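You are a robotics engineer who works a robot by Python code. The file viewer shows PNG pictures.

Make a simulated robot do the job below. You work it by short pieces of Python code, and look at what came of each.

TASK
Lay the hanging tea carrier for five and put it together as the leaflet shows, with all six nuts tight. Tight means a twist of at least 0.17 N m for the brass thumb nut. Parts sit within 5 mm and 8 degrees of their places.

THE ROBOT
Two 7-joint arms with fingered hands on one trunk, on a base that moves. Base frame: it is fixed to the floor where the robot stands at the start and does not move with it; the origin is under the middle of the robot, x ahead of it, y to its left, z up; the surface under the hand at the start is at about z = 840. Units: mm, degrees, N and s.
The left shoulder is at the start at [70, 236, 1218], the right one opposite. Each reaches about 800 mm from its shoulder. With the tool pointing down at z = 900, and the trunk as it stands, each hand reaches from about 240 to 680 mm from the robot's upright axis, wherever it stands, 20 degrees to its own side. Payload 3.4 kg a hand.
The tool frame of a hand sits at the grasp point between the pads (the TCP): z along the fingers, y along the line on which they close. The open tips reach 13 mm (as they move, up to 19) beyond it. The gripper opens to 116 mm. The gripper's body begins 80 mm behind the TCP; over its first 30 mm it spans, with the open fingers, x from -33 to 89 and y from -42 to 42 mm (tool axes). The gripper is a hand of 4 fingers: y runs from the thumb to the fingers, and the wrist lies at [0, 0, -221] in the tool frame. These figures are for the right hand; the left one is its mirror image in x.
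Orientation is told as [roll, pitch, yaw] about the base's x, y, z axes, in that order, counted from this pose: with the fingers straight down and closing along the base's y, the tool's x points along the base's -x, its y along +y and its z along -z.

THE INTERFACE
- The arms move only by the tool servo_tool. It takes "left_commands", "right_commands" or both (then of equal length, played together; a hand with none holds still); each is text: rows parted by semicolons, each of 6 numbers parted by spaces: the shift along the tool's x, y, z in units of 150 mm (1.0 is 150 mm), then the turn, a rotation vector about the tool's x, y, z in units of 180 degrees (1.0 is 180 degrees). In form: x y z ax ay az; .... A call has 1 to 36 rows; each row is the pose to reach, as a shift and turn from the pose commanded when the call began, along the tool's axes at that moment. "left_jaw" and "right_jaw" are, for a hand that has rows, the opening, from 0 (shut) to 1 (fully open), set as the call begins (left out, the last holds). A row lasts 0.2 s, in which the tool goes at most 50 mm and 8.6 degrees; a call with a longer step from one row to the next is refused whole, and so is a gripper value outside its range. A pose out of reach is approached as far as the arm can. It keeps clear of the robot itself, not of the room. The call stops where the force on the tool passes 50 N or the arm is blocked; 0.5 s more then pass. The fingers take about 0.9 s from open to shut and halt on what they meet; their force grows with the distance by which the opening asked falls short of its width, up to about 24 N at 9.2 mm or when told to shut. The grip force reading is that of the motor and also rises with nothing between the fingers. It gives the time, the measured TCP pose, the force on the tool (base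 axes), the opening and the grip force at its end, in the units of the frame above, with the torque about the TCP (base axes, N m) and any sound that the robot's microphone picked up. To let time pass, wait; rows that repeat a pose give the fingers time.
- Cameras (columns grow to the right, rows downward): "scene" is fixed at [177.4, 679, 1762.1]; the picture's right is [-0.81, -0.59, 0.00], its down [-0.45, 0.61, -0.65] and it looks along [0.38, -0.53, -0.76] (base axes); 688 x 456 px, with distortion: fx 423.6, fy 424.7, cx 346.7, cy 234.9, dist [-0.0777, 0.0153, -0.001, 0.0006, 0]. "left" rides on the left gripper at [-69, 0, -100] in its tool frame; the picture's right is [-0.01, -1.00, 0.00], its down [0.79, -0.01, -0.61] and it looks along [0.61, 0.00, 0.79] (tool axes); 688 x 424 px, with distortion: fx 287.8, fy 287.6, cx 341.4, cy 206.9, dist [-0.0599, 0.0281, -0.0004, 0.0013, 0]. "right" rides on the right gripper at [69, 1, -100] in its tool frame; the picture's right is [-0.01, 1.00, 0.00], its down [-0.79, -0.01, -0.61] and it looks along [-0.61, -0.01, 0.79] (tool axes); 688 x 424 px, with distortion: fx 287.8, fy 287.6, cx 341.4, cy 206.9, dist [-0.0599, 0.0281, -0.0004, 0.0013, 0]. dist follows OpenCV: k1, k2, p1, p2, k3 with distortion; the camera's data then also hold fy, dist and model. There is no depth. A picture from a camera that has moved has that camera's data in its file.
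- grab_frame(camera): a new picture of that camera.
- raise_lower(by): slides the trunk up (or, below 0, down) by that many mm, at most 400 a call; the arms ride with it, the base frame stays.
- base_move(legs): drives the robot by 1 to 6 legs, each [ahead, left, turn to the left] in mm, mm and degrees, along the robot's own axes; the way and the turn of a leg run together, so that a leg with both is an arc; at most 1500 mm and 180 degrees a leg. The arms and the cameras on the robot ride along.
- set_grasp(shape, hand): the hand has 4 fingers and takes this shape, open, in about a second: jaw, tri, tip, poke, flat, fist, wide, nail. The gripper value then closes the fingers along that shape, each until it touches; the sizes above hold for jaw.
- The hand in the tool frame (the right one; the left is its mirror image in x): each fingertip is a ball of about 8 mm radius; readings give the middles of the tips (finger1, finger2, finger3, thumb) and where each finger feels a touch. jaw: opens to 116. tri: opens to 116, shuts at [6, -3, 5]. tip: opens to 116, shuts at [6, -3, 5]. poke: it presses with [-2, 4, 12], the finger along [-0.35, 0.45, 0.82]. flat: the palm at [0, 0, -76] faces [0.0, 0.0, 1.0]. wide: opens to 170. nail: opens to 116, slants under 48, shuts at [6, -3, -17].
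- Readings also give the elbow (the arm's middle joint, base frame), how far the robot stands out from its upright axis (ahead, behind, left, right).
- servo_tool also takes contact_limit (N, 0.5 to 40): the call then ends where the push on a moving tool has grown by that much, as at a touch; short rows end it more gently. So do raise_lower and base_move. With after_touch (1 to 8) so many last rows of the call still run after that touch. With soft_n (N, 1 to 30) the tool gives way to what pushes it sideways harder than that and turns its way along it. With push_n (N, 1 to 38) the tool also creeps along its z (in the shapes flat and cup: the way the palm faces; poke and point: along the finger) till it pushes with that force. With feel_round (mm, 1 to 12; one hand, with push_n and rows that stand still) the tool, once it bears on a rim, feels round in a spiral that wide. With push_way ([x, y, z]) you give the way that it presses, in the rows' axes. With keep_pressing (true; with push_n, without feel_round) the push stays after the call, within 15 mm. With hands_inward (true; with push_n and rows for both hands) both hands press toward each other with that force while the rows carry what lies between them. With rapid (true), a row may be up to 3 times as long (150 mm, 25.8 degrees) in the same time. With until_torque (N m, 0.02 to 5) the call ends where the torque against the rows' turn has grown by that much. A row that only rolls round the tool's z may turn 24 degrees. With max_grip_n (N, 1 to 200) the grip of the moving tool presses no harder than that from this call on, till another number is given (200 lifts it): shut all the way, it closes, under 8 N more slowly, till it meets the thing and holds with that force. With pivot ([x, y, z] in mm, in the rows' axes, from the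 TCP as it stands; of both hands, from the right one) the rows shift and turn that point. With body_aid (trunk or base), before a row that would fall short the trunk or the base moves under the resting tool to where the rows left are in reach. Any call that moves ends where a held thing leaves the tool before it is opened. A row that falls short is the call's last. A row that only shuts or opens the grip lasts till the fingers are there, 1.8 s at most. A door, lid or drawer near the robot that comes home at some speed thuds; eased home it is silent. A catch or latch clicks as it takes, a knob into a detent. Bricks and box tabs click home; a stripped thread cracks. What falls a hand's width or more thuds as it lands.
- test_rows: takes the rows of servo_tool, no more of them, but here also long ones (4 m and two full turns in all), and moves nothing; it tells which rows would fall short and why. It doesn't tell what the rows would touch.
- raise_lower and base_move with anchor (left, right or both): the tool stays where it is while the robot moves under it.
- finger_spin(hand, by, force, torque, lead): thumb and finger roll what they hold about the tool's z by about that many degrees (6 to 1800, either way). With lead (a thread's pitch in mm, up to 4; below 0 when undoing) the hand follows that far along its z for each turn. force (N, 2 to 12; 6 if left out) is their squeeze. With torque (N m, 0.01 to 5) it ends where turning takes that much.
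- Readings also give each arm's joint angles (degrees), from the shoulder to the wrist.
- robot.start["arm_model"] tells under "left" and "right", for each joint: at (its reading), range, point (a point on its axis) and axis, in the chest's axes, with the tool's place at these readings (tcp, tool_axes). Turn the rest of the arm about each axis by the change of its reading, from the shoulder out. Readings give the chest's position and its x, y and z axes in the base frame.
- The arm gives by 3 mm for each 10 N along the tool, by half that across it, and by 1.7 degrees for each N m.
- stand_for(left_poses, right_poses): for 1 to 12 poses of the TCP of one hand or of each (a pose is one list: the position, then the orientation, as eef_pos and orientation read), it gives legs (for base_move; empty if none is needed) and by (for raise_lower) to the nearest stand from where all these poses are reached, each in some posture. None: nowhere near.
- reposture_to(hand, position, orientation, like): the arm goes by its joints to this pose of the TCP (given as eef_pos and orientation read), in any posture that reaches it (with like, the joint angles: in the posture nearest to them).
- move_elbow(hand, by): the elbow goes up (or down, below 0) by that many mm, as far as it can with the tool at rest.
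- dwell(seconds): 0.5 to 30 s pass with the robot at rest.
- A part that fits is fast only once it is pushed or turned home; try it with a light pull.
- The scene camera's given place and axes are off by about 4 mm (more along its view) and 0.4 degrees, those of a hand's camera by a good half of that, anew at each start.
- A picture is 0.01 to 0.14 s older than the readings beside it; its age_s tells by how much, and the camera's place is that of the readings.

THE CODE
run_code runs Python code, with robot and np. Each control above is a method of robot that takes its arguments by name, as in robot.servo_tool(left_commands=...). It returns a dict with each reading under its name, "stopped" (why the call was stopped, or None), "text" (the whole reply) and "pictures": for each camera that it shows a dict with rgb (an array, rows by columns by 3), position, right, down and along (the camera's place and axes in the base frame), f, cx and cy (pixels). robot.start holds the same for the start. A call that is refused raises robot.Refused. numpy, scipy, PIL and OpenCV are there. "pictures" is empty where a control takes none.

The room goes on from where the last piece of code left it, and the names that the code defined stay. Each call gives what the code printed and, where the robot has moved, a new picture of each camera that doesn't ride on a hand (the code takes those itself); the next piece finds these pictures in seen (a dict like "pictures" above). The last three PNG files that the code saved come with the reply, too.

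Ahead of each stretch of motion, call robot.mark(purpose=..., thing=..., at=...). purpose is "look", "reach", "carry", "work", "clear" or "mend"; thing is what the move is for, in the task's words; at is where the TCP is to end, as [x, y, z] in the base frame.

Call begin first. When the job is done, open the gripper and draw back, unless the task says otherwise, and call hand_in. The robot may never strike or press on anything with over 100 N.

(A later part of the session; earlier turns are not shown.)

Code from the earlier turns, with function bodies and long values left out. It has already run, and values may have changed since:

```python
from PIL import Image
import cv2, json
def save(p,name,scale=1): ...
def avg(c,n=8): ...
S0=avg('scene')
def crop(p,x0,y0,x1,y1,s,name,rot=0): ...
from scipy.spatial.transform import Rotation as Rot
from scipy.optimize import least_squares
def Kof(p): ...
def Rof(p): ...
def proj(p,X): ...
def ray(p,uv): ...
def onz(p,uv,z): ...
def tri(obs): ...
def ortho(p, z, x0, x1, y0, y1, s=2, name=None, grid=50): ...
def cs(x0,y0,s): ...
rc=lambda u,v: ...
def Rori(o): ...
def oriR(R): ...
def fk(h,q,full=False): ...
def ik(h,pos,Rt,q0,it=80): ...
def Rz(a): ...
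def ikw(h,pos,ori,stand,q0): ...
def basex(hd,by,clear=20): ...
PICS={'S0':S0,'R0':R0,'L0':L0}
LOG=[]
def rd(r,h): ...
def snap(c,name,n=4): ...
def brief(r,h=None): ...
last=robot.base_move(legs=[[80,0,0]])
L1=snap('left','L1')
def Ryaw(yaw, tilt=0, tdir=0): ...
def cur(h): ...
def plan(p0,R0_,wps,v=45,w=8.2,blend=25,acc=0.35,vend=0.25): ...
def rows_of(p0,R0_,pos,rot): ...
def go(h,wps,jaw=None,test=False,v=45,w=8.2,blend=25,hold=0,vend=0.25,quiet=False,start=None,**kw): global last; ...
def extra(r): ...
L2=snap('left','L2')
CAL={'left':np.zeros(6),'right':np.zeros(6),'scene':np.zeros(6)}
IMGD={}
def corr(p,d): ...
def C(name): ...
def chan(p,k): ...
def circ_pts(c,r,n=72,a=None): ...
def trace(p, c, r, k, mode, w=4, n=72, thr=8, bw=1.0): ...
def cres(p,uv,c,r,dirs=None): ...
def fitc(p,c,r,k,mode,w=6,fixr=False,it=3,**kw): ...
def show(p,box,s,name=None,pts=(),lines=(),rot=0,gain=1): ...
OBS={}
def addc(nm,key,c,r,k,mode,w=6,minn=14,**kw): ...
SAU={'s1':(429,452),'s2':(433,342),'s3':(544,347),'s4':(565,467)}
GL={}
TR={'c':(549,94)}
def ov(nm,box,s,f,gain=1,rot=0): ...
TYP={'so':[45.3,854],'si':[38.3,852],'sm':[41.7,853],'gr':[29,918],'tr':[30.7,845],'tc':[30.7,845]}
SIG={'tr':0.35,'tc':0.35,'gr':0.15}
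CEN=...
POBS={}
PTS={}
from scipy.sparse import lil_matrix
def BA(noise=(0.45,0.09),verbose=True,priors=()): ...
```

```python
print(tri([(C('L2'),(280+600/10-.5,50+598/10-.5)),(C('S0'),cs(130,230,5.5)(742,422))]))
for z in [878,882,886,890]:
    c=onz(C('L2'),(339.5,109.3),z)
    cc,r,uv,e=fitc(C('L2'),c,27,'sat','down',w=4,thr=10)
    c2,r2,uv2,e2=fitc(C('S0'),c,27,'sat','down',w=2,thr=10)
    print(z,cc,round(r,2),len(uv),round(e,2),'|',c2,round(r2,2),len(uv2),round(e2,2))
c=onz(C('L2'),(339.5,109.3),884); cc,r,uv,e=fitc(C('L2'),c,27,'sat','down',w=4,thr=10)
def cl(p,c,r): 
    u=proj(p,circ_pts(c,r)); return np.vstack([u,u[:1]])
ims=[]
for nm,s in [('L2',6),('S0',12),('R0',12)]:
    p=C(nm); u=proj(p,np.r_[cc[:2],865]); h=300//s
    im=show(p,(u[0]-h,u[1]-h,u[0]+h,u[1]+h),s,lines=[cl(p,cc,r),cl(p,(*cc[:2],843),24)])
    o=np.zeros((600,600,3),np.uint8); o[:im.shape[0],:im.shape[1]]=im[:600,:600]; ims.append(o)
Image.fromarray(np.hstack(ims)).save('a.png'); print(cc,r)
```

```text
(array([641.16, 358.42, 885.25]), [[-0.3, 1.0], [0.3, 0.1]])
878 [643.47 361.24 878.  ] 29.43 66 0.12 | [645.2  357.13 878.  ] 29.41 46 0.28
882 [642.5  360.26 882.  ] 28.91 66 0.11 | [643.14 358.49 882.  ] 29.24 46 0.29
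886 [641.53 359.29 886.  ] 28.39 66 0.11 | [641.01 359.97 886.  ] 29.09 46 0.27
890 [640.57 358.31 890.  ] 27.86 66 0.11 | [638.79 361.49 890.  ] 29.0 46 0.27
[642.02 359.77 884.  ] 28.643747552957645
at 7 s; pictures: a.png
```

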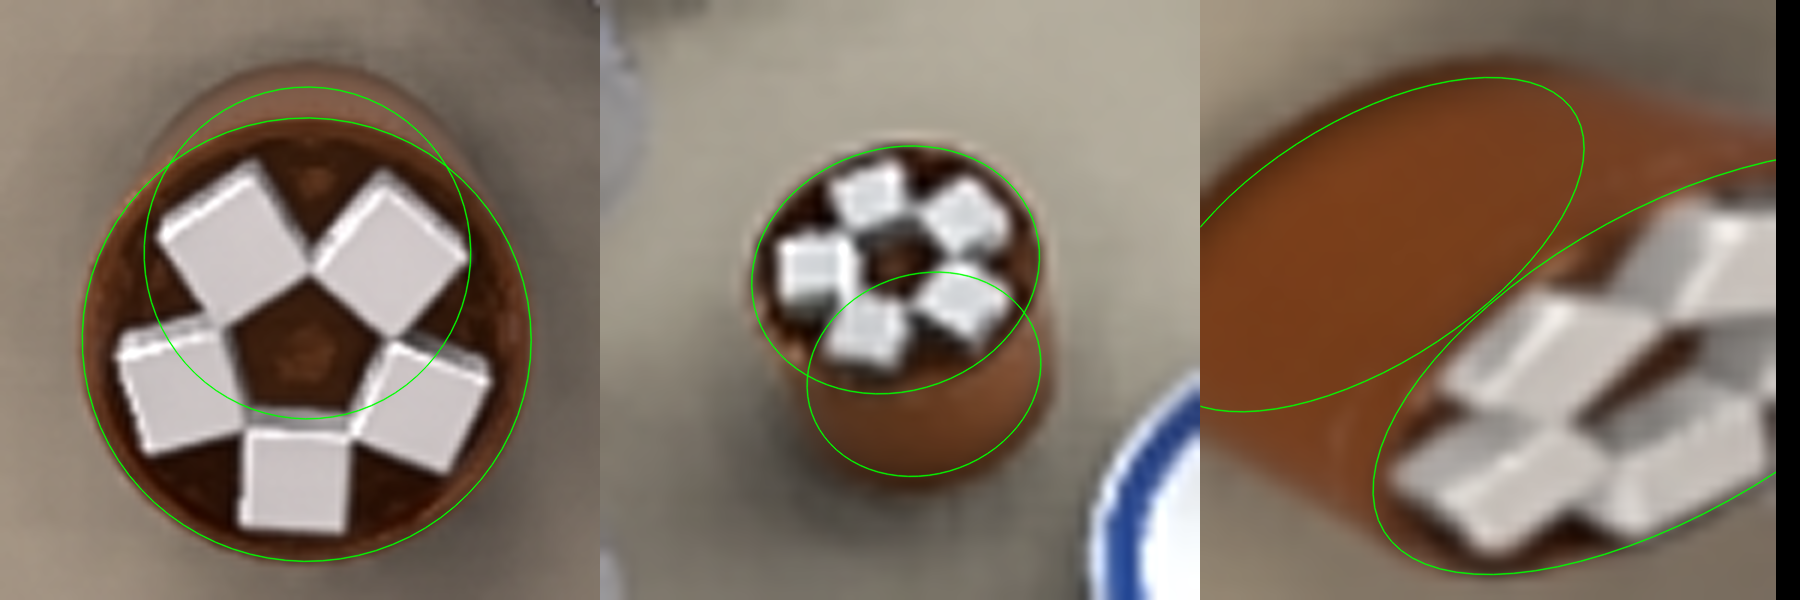

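```python
def grip(h,w=0,n=None,rows=1,**kw):
    global last
    a={h+'_commands':';'.join(['0 0 0 0 0 0']*rows),h+'_jaw':float(np.clip(w/116,0,1))}
    if n is not None: a['max_grip_n']=n
    last=robot.servo_tool(**a,**kw); LOG.append(last['text']); brief(last,h); extra(last); print('  tips',last[h+'_fingertips'],{k:v for k,v in last.items() if 'touch' in k})
    return last
robot.mark(purpose='reach',thing='sugar pot',at=[641.7,359.5,871])
go('left',[((641.7,359.5,871),Ryaw(-135))],jaw=72,v=35)
L3=snap('left','L3'); save(L3,'a.png',1.5)
if last['stopped'] is None and np.linalg.norm(cur('left')[0]-[641.7,359.5,871])<3:
    grip('left',0,n=12)
    L4=snap('left','L4'); save(L4,'b.png',1.5)
```

```text
t 9.2 stopped None base [79.8, 1.7, -0.1] chest z 1223.5
left [641.5, 359.9, 869.6] [0.1, 0.0, -135.3] F [-0.3, 0.2, -0.2] T [-0.01, 0.01, 0.01] w 71.8 g 0.1 q [69.1, 47.7, -79.9, 65.0, 79.5, -79.0, -28.1]
  >> left joints allow a turn about the tool's z of: [140.0, -200.0]
t 13.3 stopped None base [79.9, 1.7, -0.1] chest z 1223.5
left [639.4, 360.0, 869.1] [0.1, 0.1, -135.3] F [-0.1, 0.5, -0.3] T [-0.04, 0.0, 0.0] w 0.0 g 12.5 q [69.0, 48.1, -79.9, 65.7, 79.4, -78.9, -27.8]
  >> left joints allow a turn about the tool's z of: [140.0, -200.0]
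  tips [[-18.8, 6.2, 6.8], [18.5, 5.3, 4.1], [19.7, -4.5, 3.9], [-18.2, -4.1, 5.1]] {}
at 13 s; pictures: scene, a.png, b.png
```

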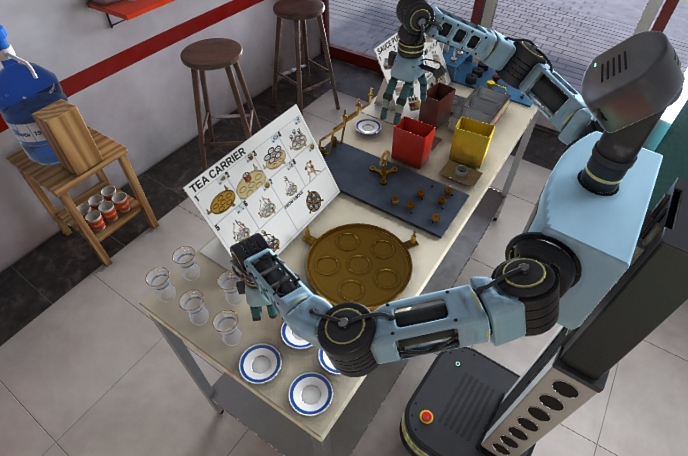

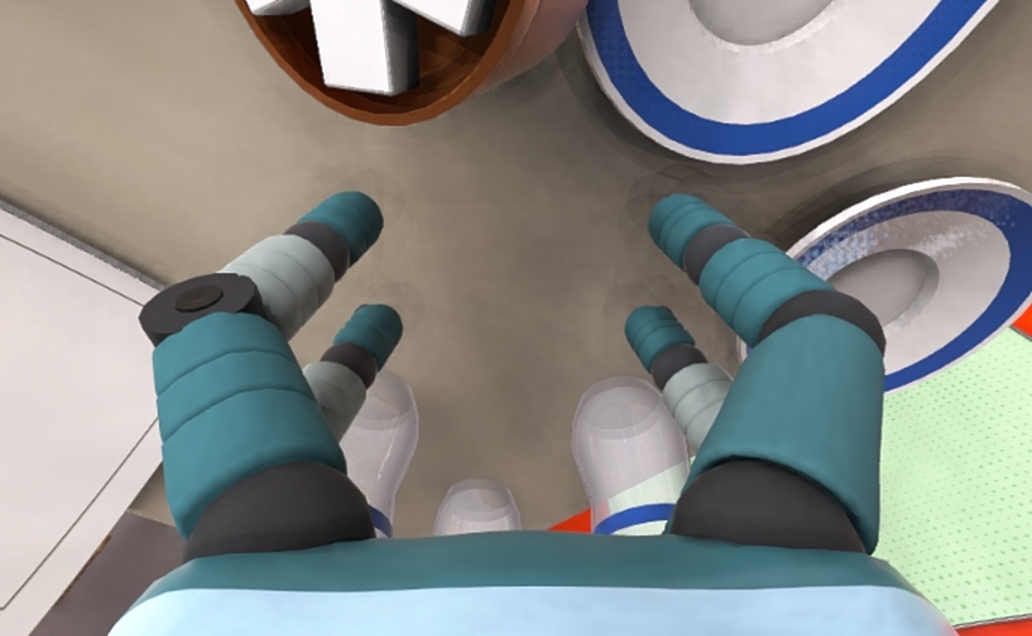

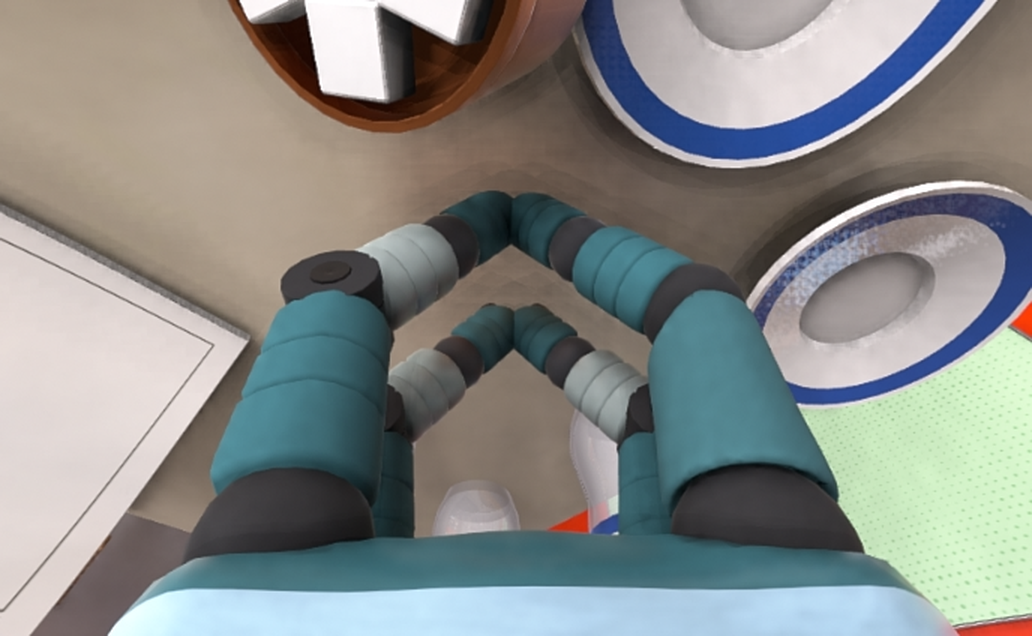

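```python
print(LOG[-2]); 
for nm in ['L3','L4']:
    p=C(nm)
    pts=np.array([(240,8),(290,80),(385,127),(470,100),(520,45),(542,5)])/1.5+((0,0) if nm=='L3' else (-4,4))
    X=onz(p,pts,885)
    s=least_squares(lambda x:np.hypot(*(X[:,:2]-x).T)-28.5,[610,290]); print(s.x,s.fun)
    cc,r,uv,e=fitc(p,(*s.x,885),28.5,'sat','down',w=5,thr=10,fixr=True); print(nm,cc,r,len(uv),e)
    for k in ['s3','s4']:
        print(k,fitc(p,(*CEN[k],TYP['so'][1]),TYP['so'][0],'blue','down',w=6,thr=25,fixr=True)[0],CEN[k])
show(p,(100,0,688,300),2.4,'a.png',lines=[cl(p,cc,r),cl(p,(*cc[:2],843),27),cl(p,(*CEN['s3'],857),45.1),cl(p,(*CEN['s4'],857),45.1)],pts=[uv])
S4=snap('scene','S4'); crop(S4,130,180,440,430,4.5,'b.png'); R4=snap('right','R4'); save(R4,'c.png',2)
```

```text
time: 9.2
left_eef_pos: [641.5, 359.9, 869.6]
left_orientation: [0.1, 0.0, -135.3]
left_ft_force: [-0.3, 0.2, -0.2]
left_wrist_torque: [-0.01, 0.01, 0.01]
left_grip_width: 71.8
left_finger_force: 0.1
left_shape: jaw
left_fingertips: [[-19.8, 44.3, 5.2], [19.3, 43.2, 4.5], [19.1, -43.9, 5.5], [-19.2, -44.1, 4.7]]
left_joint angles: [69.1, 47.7, -79.9, 65.0, 79.5, -79.0, -28.1]
left_elbow: [345.2, 418.9, 1156.0]
right_eef_pos: [599.9, -158.0, 1185.2]
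right_orientation: [-0.1, 0.1, 0.1]
right_ft_force: [1.0, -0.6, 1.0]
right_wrist_torque: [-0.01, 0.01, 0.03]
right_grip_width: 115.9
right_finger_force: 0.0
right_shape: jaw
right_fingertips: [[19.2, 66.2, 5.0], [-19.3, 66.3, 4.9], [-18.7, -66.6, 4.9], [19.2, -66.4, 5.3]]
right_joint angles: [101.6, 30.2, -73.2, 76.8, -84.9, 114.2, 139.2]
right_elbow: [392.2, -349.0, 1280.7]
left joints allow a turn about the tool's z of: [140.0, -200.0]
trunk travel left (down, up): [-730.0, 210.0]
robot x, y, heading: [79.8, 1.7, -0.1]
stands out: [627.0, 263.0, 485.0, 423.0]
chest position: [85.7, 0.9, 1223.5]
chest axes: [[1.0, 0.0, -0.0031], [0.0, 1.0, -0.0005], [0.0031, 0.0005, 1.0]]
[602.66 290.08] [-1.79  0.29  1.37 -0.22 -0.89 -0.5 ]
L3 [603.22 290.7  885.  ] 28.5 8 0.4808877093436344
s3 [ 884.08 -203.47  857.01] [544.13 344.04]
s4 [ 38.92 -45.52 857.01] [564.92 463.35]
[601.88 289.74] [-1.87  0.32  1.42 -0.25 -0.93 -0.5 ]
L4 [ 964.11 -272.23  885.  ] 28.5 0 9
s3 [ 41.31 -60.15 857.01] [544.13 344.04]
s4 [563.82 464.89 857.01] [564.92 463.35]
at 13 s; pictures: a.png, b.png, c.png
```

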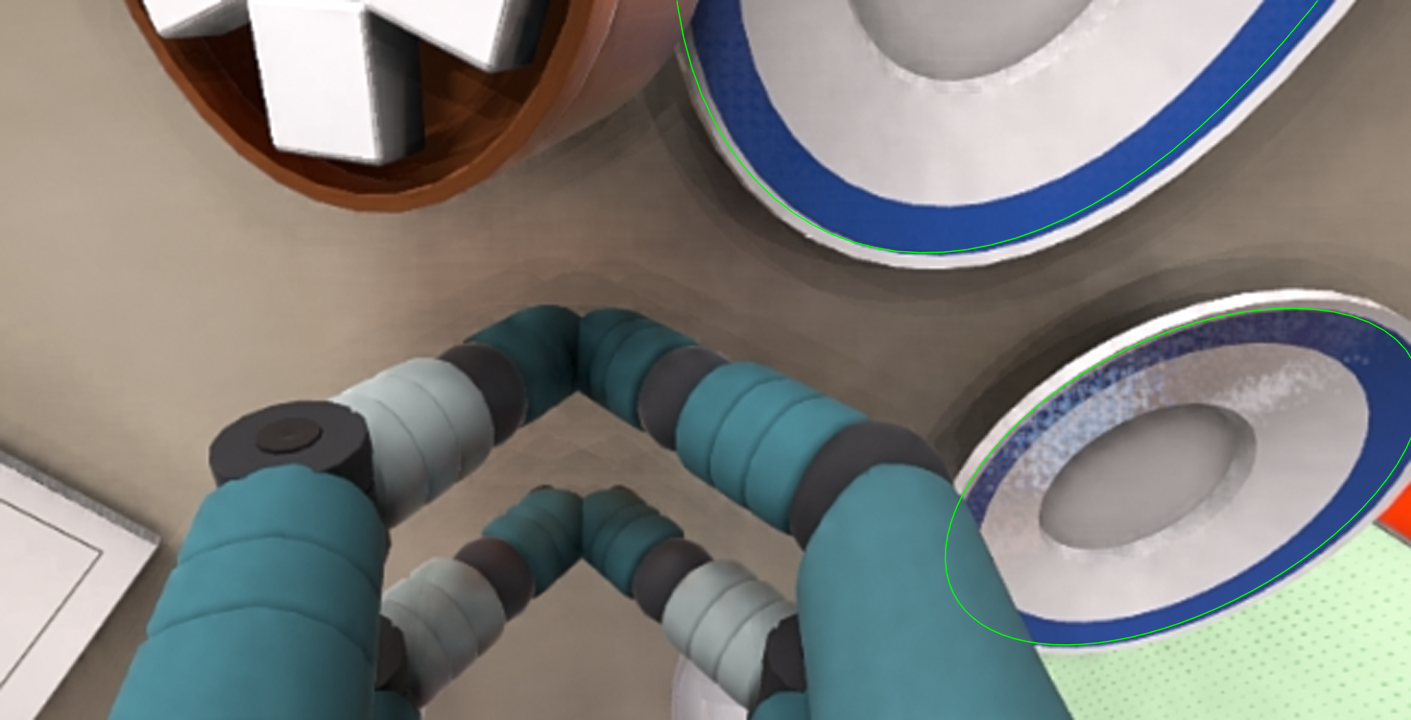

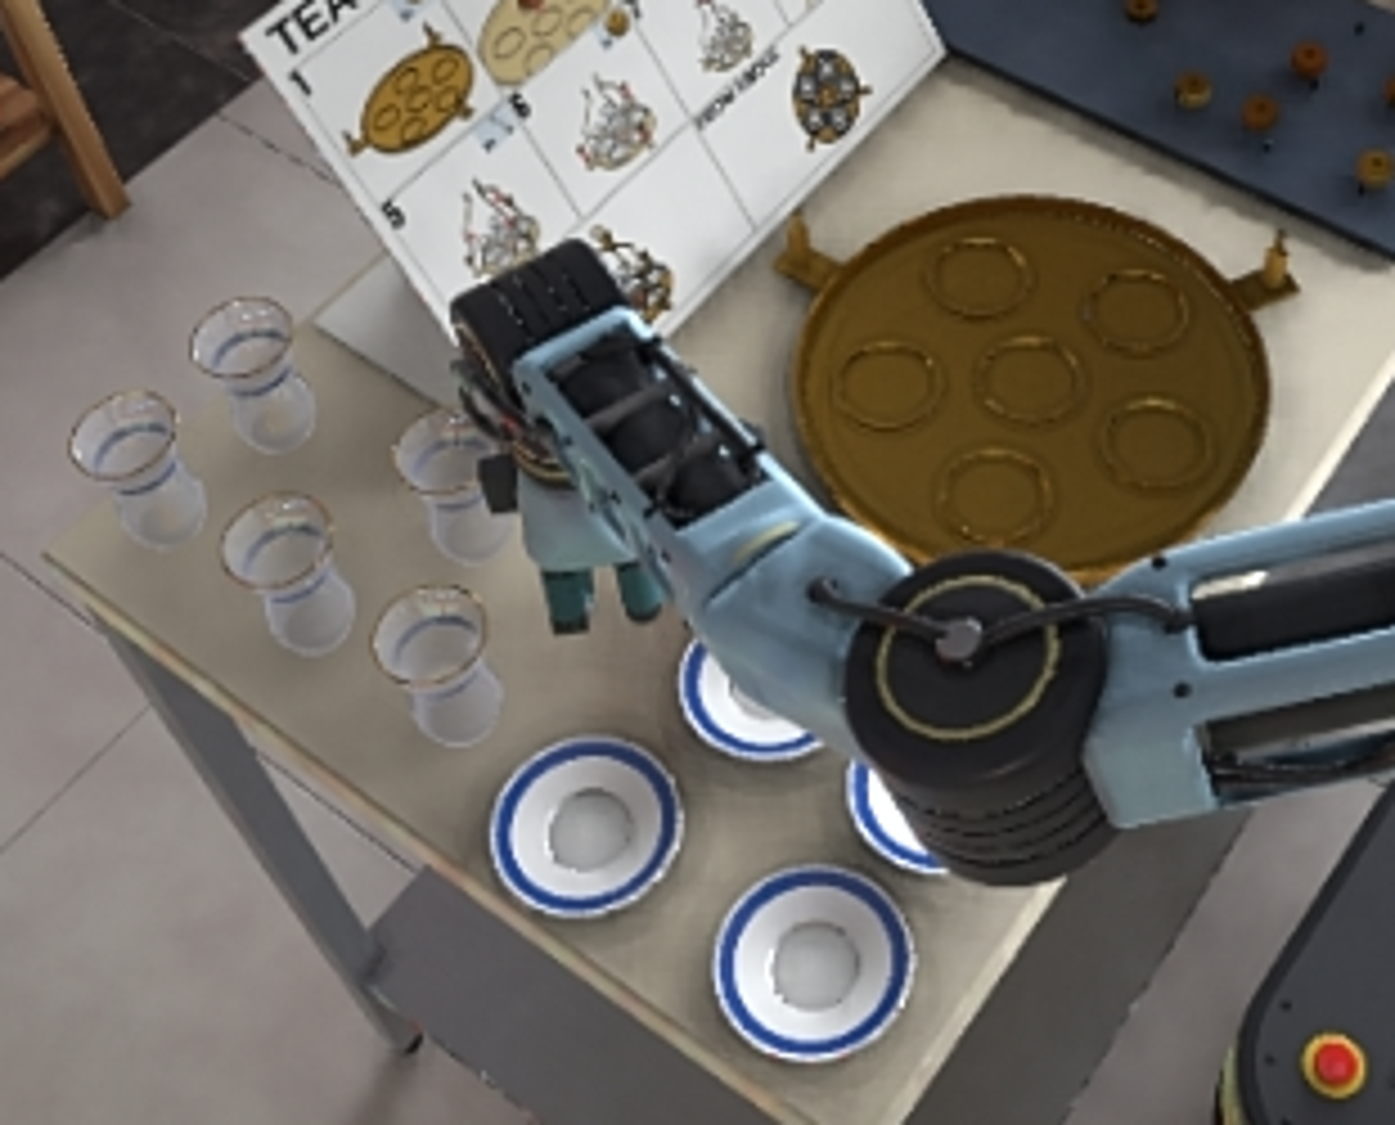

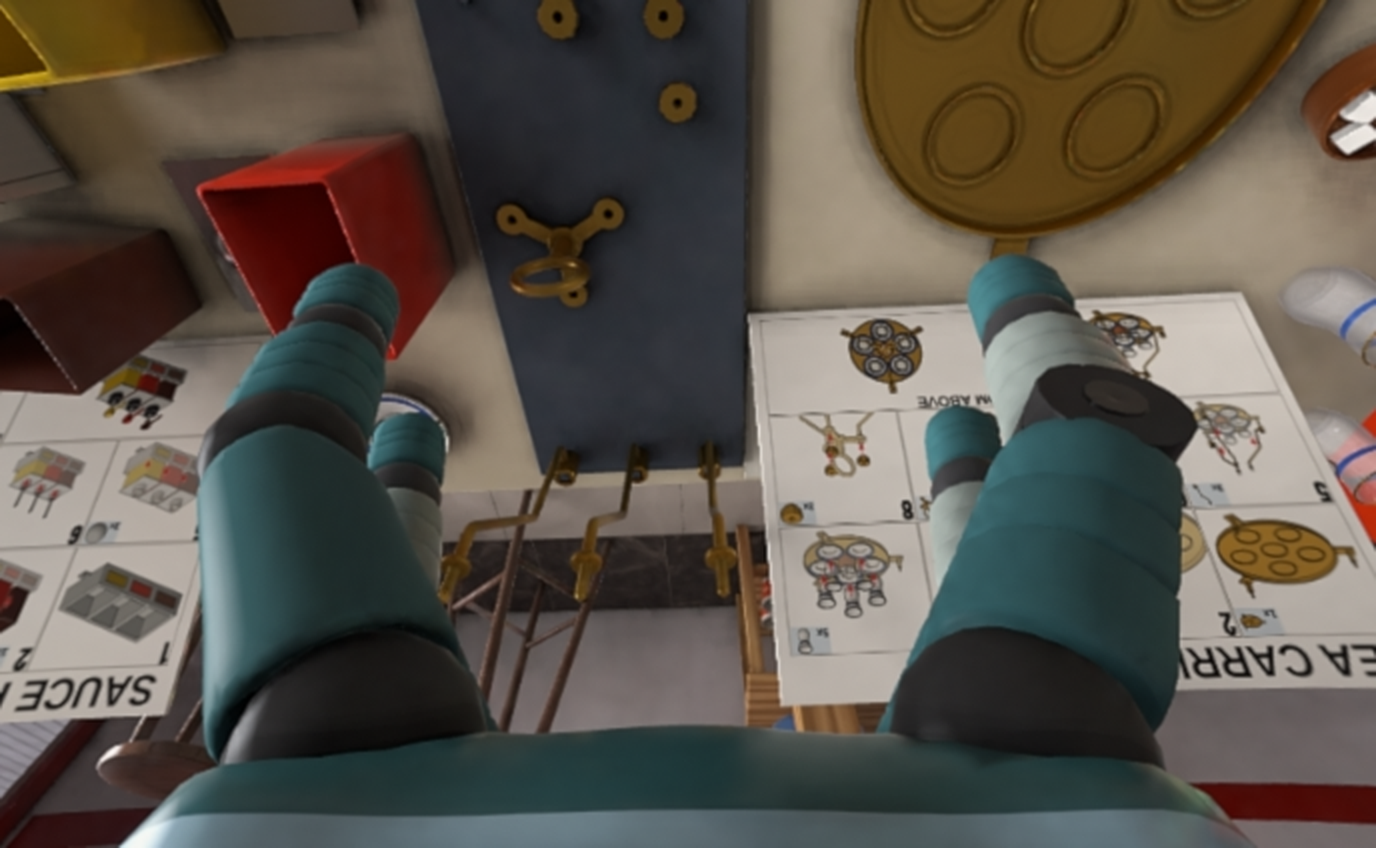

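```python
show(L4,(130,0,430,110),4.8,'a.png',gain=1.4)
show(R4,(620,0,688,100),11,'b.png',gain=1.5)
show(L3,(130,0,430,110),4.8,'c.png',gain=1.4);
```

```text
at 13 s; pictures: a.png, b.png, c.png
```

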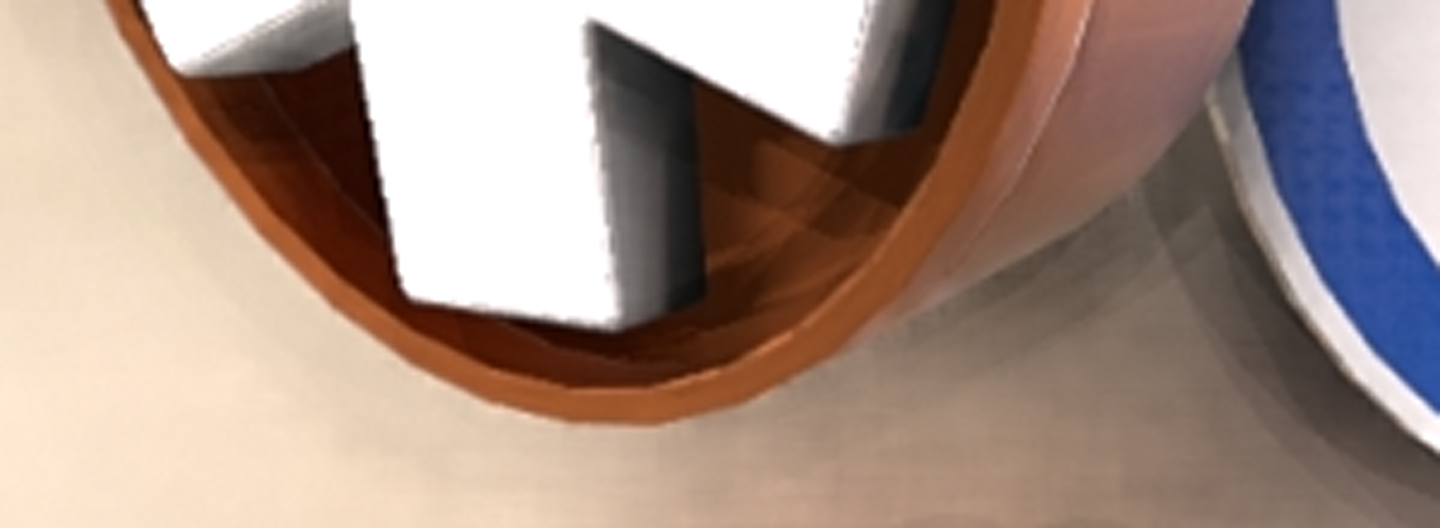

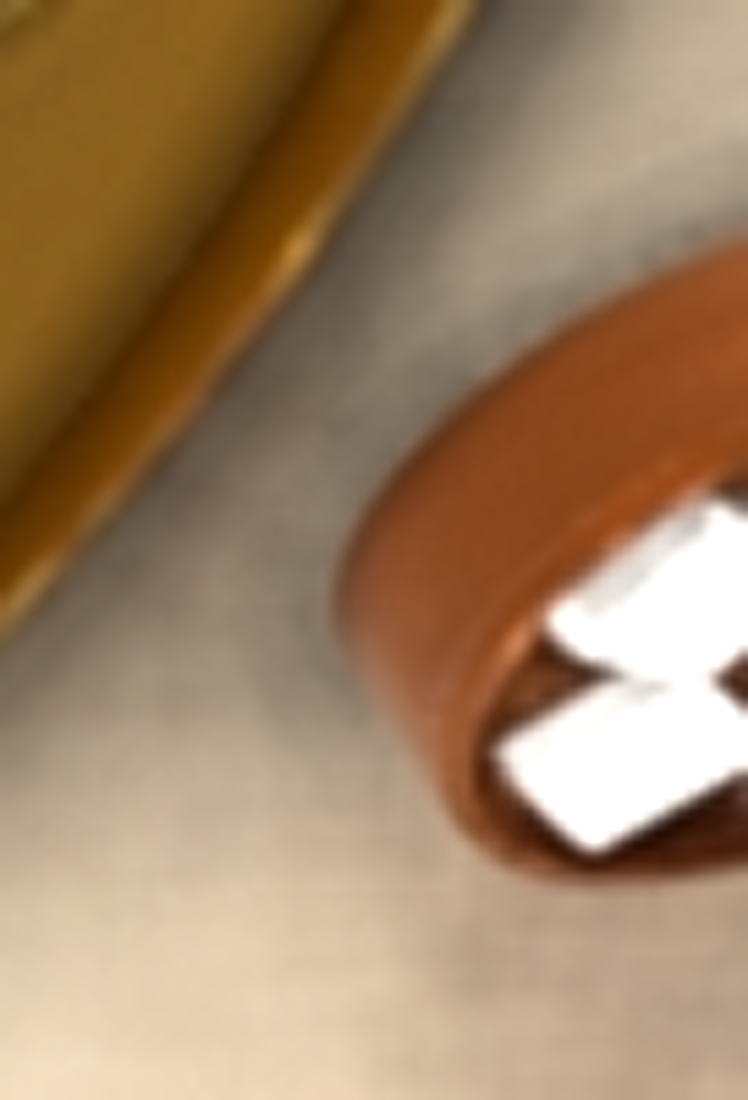

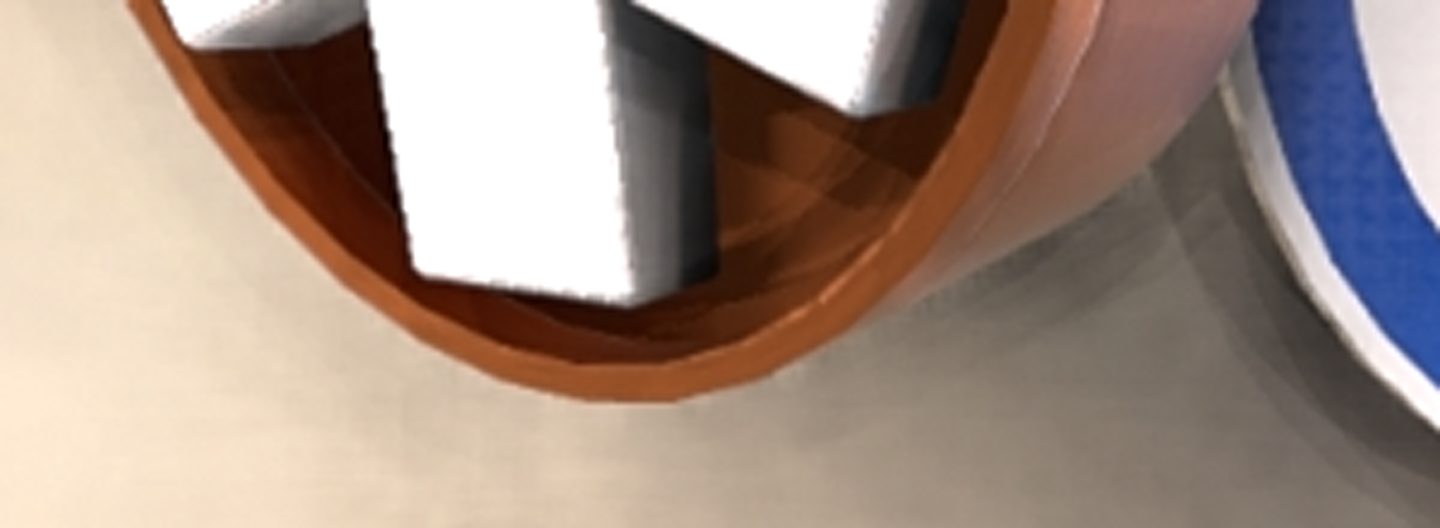

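```python
def axR(tx,ty): return Rot.from_rotvec(np.radians([tx,ty,0])).as_matrix()
def c3(c,Rm,r,dz=0,n=360):
    a=np.linspace(0,2*np.pi,n); return c+np.c_[r*np.cos(a),r*np.sin(a),np.full(n,dz)]@Rm.T
def dist2(curve,uv):
    a=curve[:-1]; b=curve[1:]; d=b-a
    t=np.clip(((uv[:,None]-a)*d).sum(2)/((d*d).sum(1)+1e-12),0,1)
    q=a+t[...,None]*d-uv[:,None]; D=np.linalg.norm(q,axis=2); j=D.argmin(1); i=np.arange(len(uv))
    return D[i,j]*np.sign(q[i,j,0]*d[j,1]-q[i,j,1]*d[j,0])
fa=cs(130,0,4.8); fb=cs(620,0,11)
rimL=np.array([fa(*u) for u in [(106,2),(190,145),(290,272),(400,360),(500,406),(640,426),(730,404),(830,352),(930,245),(1000,130),(1045,2)]])
baseL=np.array([fa(*u) for u in [(1140,175),(1200,100),(1250,5)]])
rimR=np.array([fb(*u) for u in [(445,790),(490,855),(580,884),(700,876)]])
baseR=np.array([fb(*u) for u in [(335,595),(370,500),(470,400),(600,310),(740,238)]])
pL,pR=C('L4'),C('R4')
def f(x):
    Rm=axR(*x[3:5])
    return np.r_[dist2(proj(pL,c3(x[:3],Rm,28.5)),rimL),dist2(proj(pL,c3(x[:3],Rm,27,-41)),baseL),dist2(proj(pR,c3(x[:3],Rm,28.5)),rimR),dist2(proj(pR,c3(x[:3],Rm,27,-41)),baseR)]
s=least_squares(f,[605,287,888,12,12]); print(s.x,s.fun); Rm=axR(*s.x[3:5]); ax=Rm[:,2]
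b=c3(s.x[:3],Rm,27,-41); print('axis',ax,np.degrees(np.arccos(ax[2])),np.degrees(np.arctan2(ax[1],ax[0])),'base centre',s.x[:3]-41*ax,'lowest',b[b[:,2].argmin()],'highest',b[b[:,2].argmax()])
POT=(s.x[:3].copy(),ax.copy())
show(pL,(130,0,430,110),4.8,'a.png',gain=1.4,lines=[proj(pL,c3(s.x[:3],Rm,28.5)),proj(pL,b)])
show(pR,(620,0,688,100),8,'b.png',gain=1.4,lines=[proj(pR,c3(s.x[:3],Rm,28.5)),proj(pR,b)]);
```

```text
[602.82 287.95 890.44  16.7   13.87] [ 0.18 -0.11  0.4   0.11 -0.34 -0.07 -0.6   0.04 -0.26  0.55  0.38 -1.06  0.09  1.53  0.79  1.22  1.31  0.97  0.18  0.35 -0.36 -0.54 -0.17]
axis [ 0.24 -0.28  0.93] 21.713928547850113 -50.29276700828273 base centre [593.13 299.62 852.35] lowest [609.21 280.37 842.36] highest [577.23 319.02 862.34]
at 13 s; pictures: a.png, b.png
```

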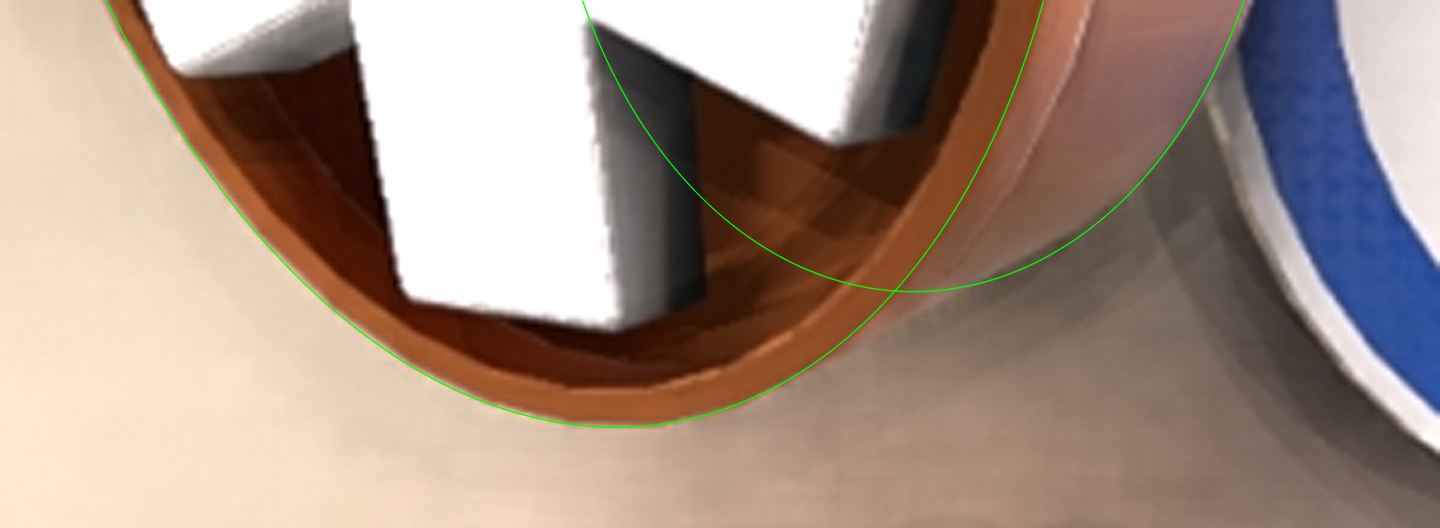

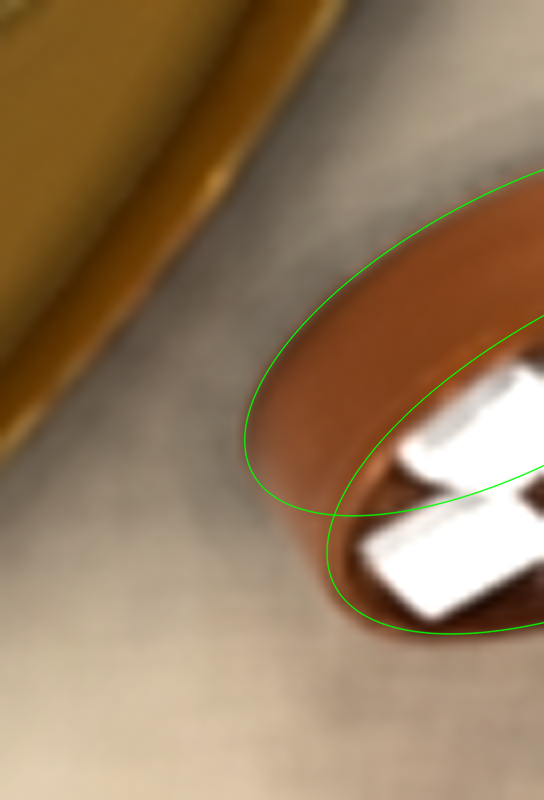

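```python
def Ralign(yaw,ax):
    v=np.cross([0,0,1],ax); n=np.linalg.norm(v)
    return Rot.from_rotvec(v/max(n,1e-9)*np.arctan2(n,ax[2])).as_matrix()@Rori([0,0,yaw])
c,ax=POT; Rg=Ralign(-135,ax); g=c-14*ax; hov=g+70*ax
robot.mark(purpose='mend',thing='sugar pot',at=hov.tolist())
go('left',[((636,350,945),Ralign(-135,(ax+[0,0,2])/np.linalg.norm(ax+[0,0,2]))),(hov,Rg)],jaw=78,v=40)
L5=snap('left','L5'); p=C('L5')
show(p,(0,0,688,424),2,'a.png',lines=[proj(p,c3(c,Rm,28.5)),proj(p,c3(c,Rm,27,-41)),cl(p,(*CEN['s3'],857),45.1)]);
```

```text
t 15.1 stopped None base [79.8, 1.7, -0.1] chest z 1225.0
left [618.1, 272.3, 943.6] [-21.9, 2.0, -135.3] F [0.2, -0.3, 0.5] T [-0.03, 0.02, 0.04] w 77.7 g 0.0 q [80.4, 30.1, -87.5, 63.1, 76.9, -105.2, -12.3]
  >> left joints allow a turn about the tool's z of: [160.0, -190.0]
at 15 s; pictures: scene, a.png
```

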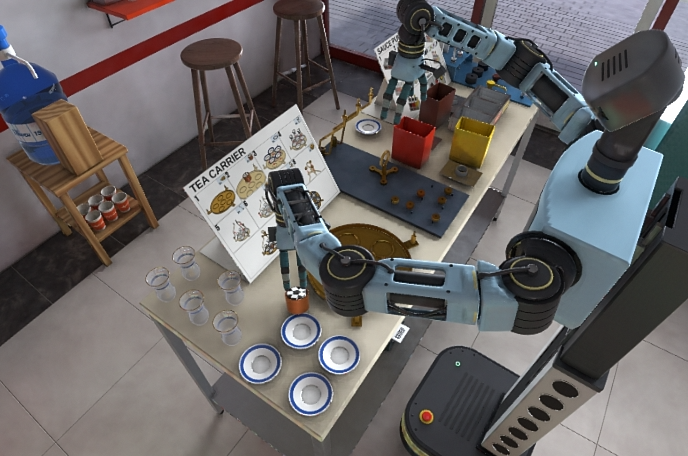

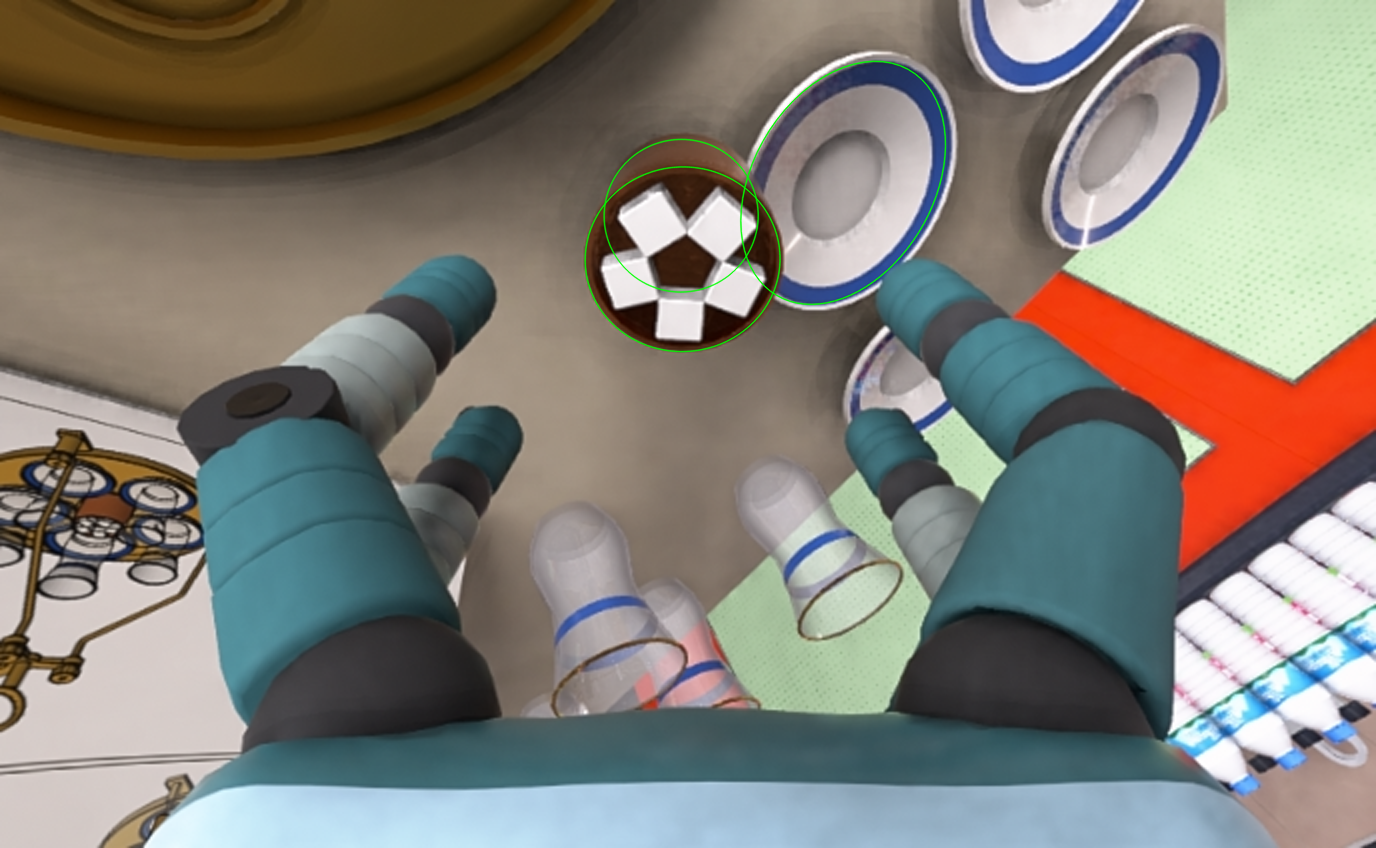

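```python
S5=snap('scene','S5',12); show(S5,(370,305,430,365),14,'a.png',rot=0)
ortho(C('S5'),842,250,450,100,300,5,'b.png');
```

```text
at 15 s; pictures: a.png, b.png
```

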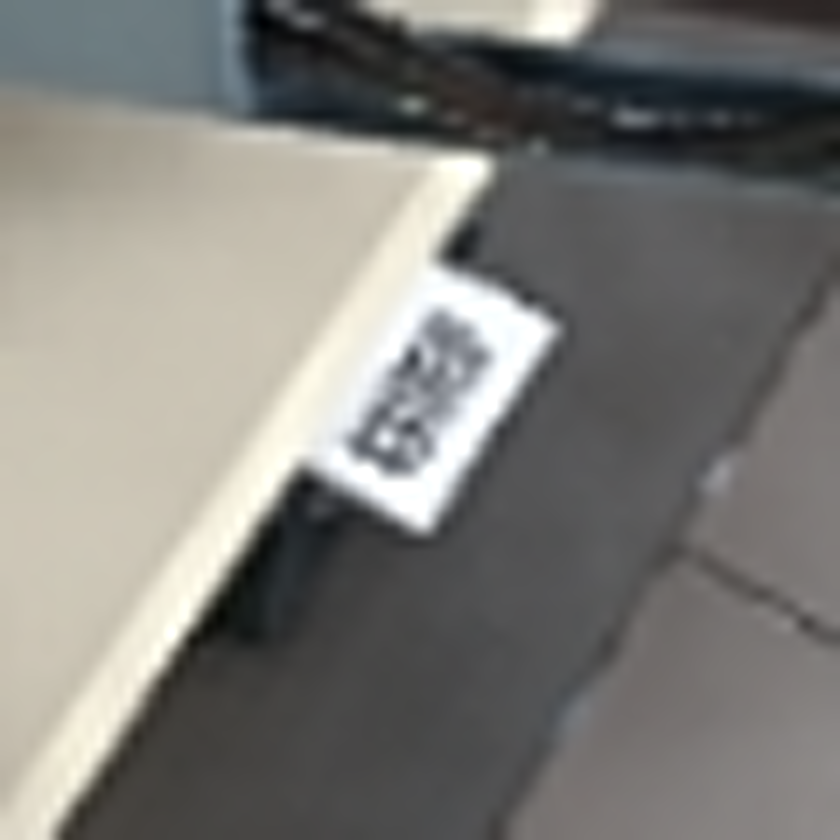

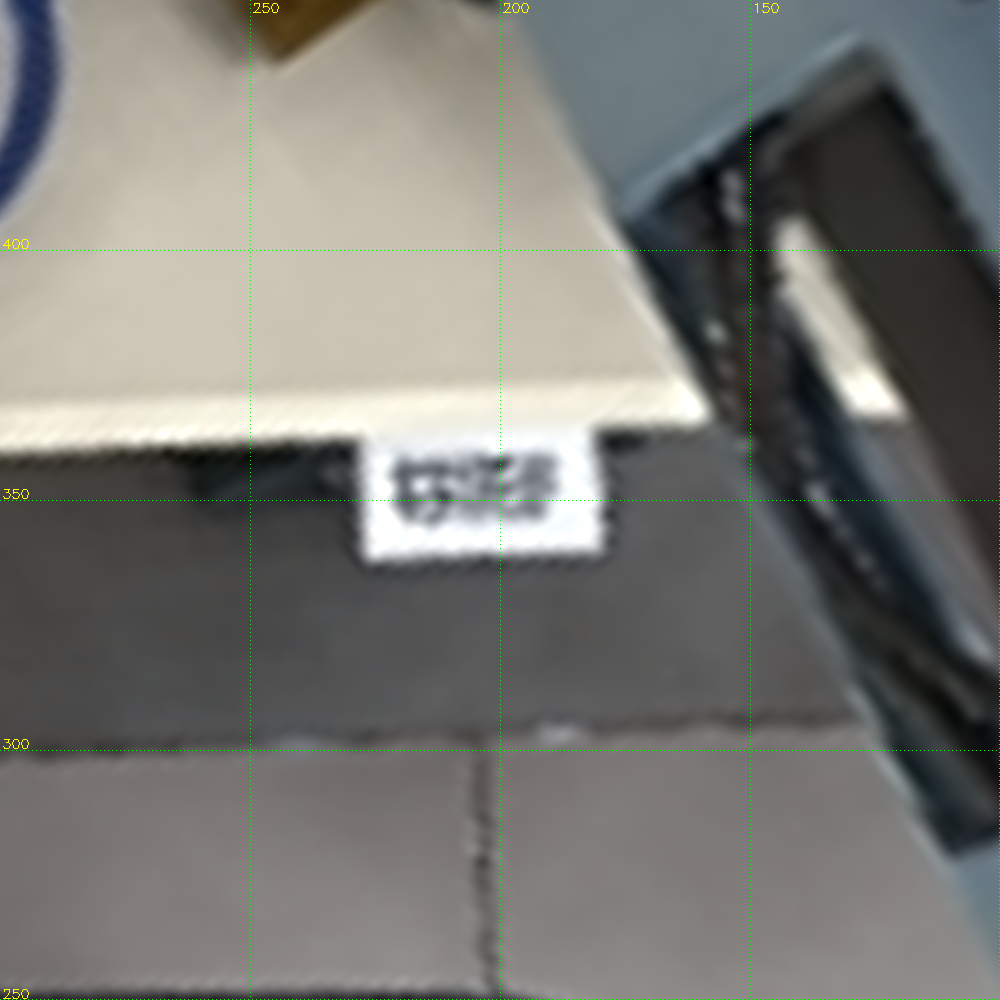

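```python
g=c-13*ax+np.array([0,0,0.])
robot.mark(purpose='mend',thing='sugar pot',at=g.tolist())
go('left',[(g,Rg)],v=25)
L6=snap('left','L6'); p=C('L6')
show(p,(0,0,688,424),2,'a.png',lines=[proj(p,c3(c,Rm,28.5)),proj(p,c3(c,Rm,27,-41)),cl(p,(*CEN['s3'],857),45.1)]); print(g,oriR(Rg))
```

```text
t 16.6 stopped None base [79.9, 1.7, -0.1] chest z 1225.0
left [598.5, 292.7, 879.5] [-21.6, 2.0, -135.3] F [0.1, 0.0, 0.3] T [0.02, -0.02, 0.01] w 77.7 g 0.1 q [73.4, 34.1, -88.3, 66.2, 74.0, -98.1, -11.7]
  >> left joints allow a turn about the tool's z of: [160.0, -190.0]
[599.74 291.65 878.36] [ -21.63    1.96 -135.37]
at 17 s; pictures: scene, a.png
```

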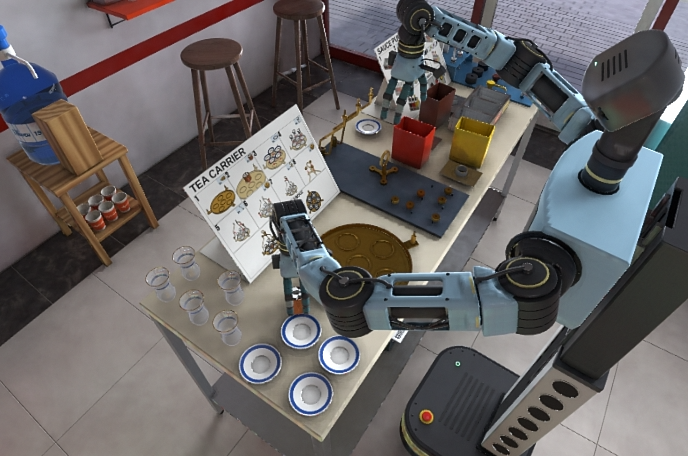

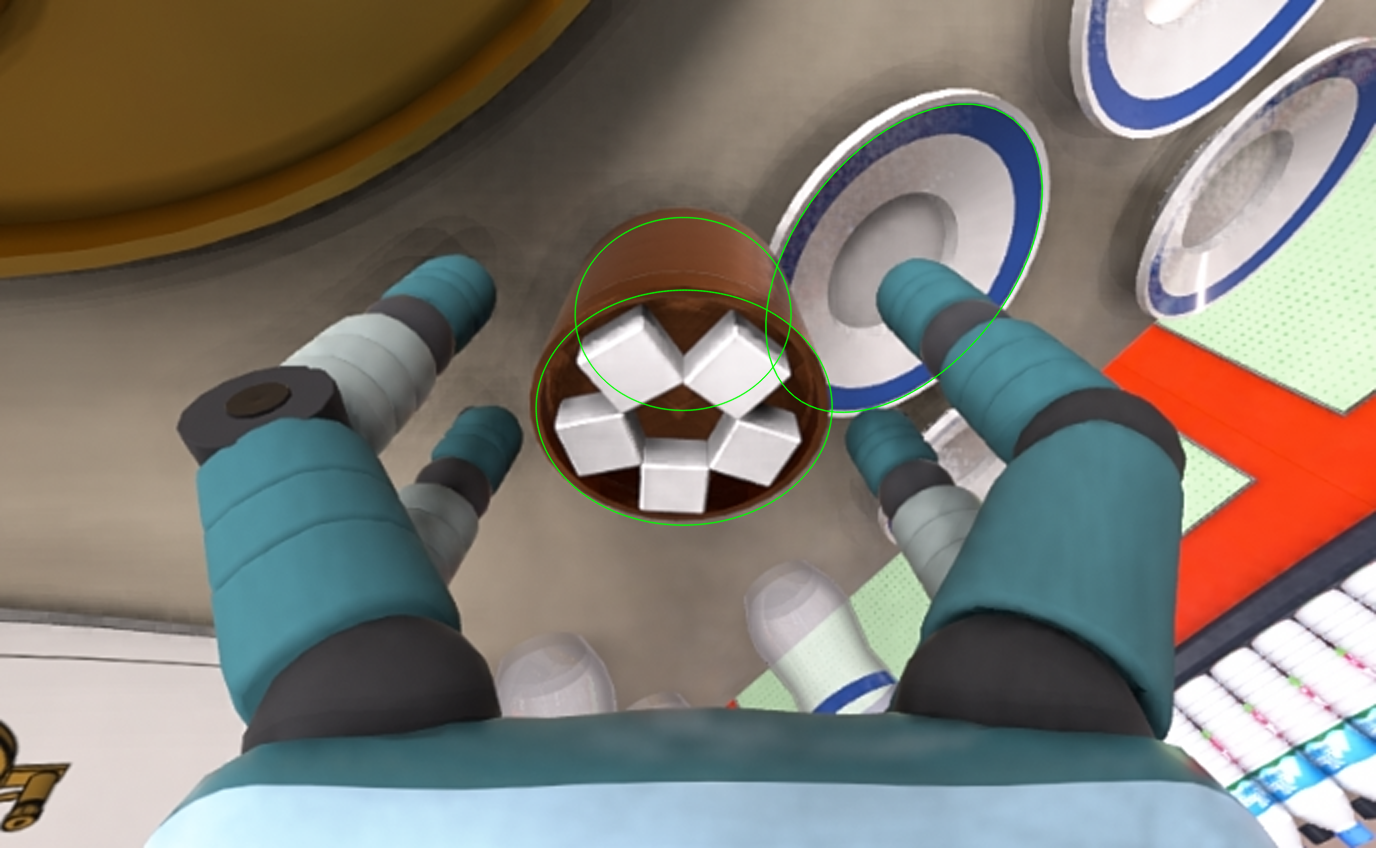

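```python
grip('left',0,n=12)
L7=snap('left','L7')
if 35<last['left_grip_width']<55:
    robot.mark(purpose='carry',thing='sugar pot',at=[549,96,900])
    p0,_=cur('left')
    go('left',[(p0+[4,-5,35],Rg),((575,200,935),Ryaw(-135)),((549.1,96.3,925),Ryaw(-135)),((549.1,96.3,898),Ryaw(-135))],v=38,w=6)
    L8=snap('left','L8'); p=C('L8')
    show(p,(0,0,688,424),2,'a.png',lines=[cl(p,(*CEN[k],848.5),30.6) for k in TR]); print(last['text'])
```

```text
t 18.6 stopped None base [79.9, 1.7, -0.1] chest z 1224.9
left [598.5, 292.7, 879.2] [-21.6, 2.0, -135.3] F [-0.8, 0.2, -0.7] T [0.01, -0.01, -0.03] w 41.1 g 11.4 q [73.4, 34.1, -88.3, 66.2, 74.0, -98.0, -11.7]
  >> left joints allow a turn about the tool's z of: [160.0, -190.0]
  tips [[-18.8, 29.6, 5.9], [19.3, 28.7, 4.1], [19.8, -25.4, 3.5], [-19.0, -26.9, 4.0]] {'left_touch': [[-16.1, 24.1, 3.7], [15.0, 25.5, 4.2], [15.9, -22.5, 3.0], [-15.8, -21.8, 3.6]]}
t 21.8 stopped None base [79.9, 1.7, -0.1] chest z 1224.4
left [549.7, 94.3, 898.7] [-0.2, -0.2, -135.1] F [0.3, 0.2, -1.8] T [-0.01, -0.01, 0.02] w 40.6 g 12.2 q [70.5, 31.2, -84.1, 95.1, 73.1, -87.1, 18.4]
  >> left joints allow a turn about the tool's z of: [190.0, -170.0]
time: 21.8
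left_eef_pos: [549.7, 94.3, 898.7]
left_orientation: [-0.2, -0.2, -135.1]
left_ft_force: [0.3, 0.2, -1.8]
left_wrist_torque: [-0.01, -0.01, 0.02]
left_grip_width: 40.6
left_finger_force: 12.2
left_shape: jaw
left_fingertips: [[-18.8, 29.6, 5.9], [19.3, 28.7, 4.1], [19.8, -25.4, 3.5], [-19.0, -26.9, 4.0]]
left_touch: [[-15.9, 25.3, 4.3], [14.4, 25.2, 4.4], [16.0, -21.5, 3.7], [-16.7, -22.7, 4.4]]
left_joint angles: [70.5, 31.2, -84.1, 95.1, 73.1, -87.1, 18.4]
left_elbow: [389.2, 354.1, 1147.7]
right_eef_pos: [601.4, -159.9, 1185.8]
right_orientation: [0.0, 0.1, 0.1]
right_ft_force: [-0.1, -0.2, -0.3]
right_wrist_torque: [-0.01, 0.04, -0.02]
right_grip_width: 115.9
right_finger_force: 0.1
right_shape: jaw
right_fingertips: [[19.2, 66.2, 5.0], [-19.3, 66.3, 4.9], [-18.7, -66.6, 4.9], [19.2, -66.4, 5.3]]
right_joint angles: [101.5, 30.3, -73.2, 77.0, -84.9, 114.0, 139.3]
right_elbow: [395.9, -353.0, 1283.1]
left joints allow a turn about the tool's z of: [190.0, -170.0]
trunk travel left (down, up): [-730.0, 210.0]
robot x, y, heading: [79.9, 1.7, -0.1]
stands out: [570.0, 263.0, 418.0, 424.0]
chest position: [86.4, -0.2, 1224.4]
chest axes: [[1.0, 0.0, -0.0034], [0.0, 1.0, 0.0001], [0.0034, -0.0001, 1.0]]
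at 22 s; pictures: scene, a.png
```

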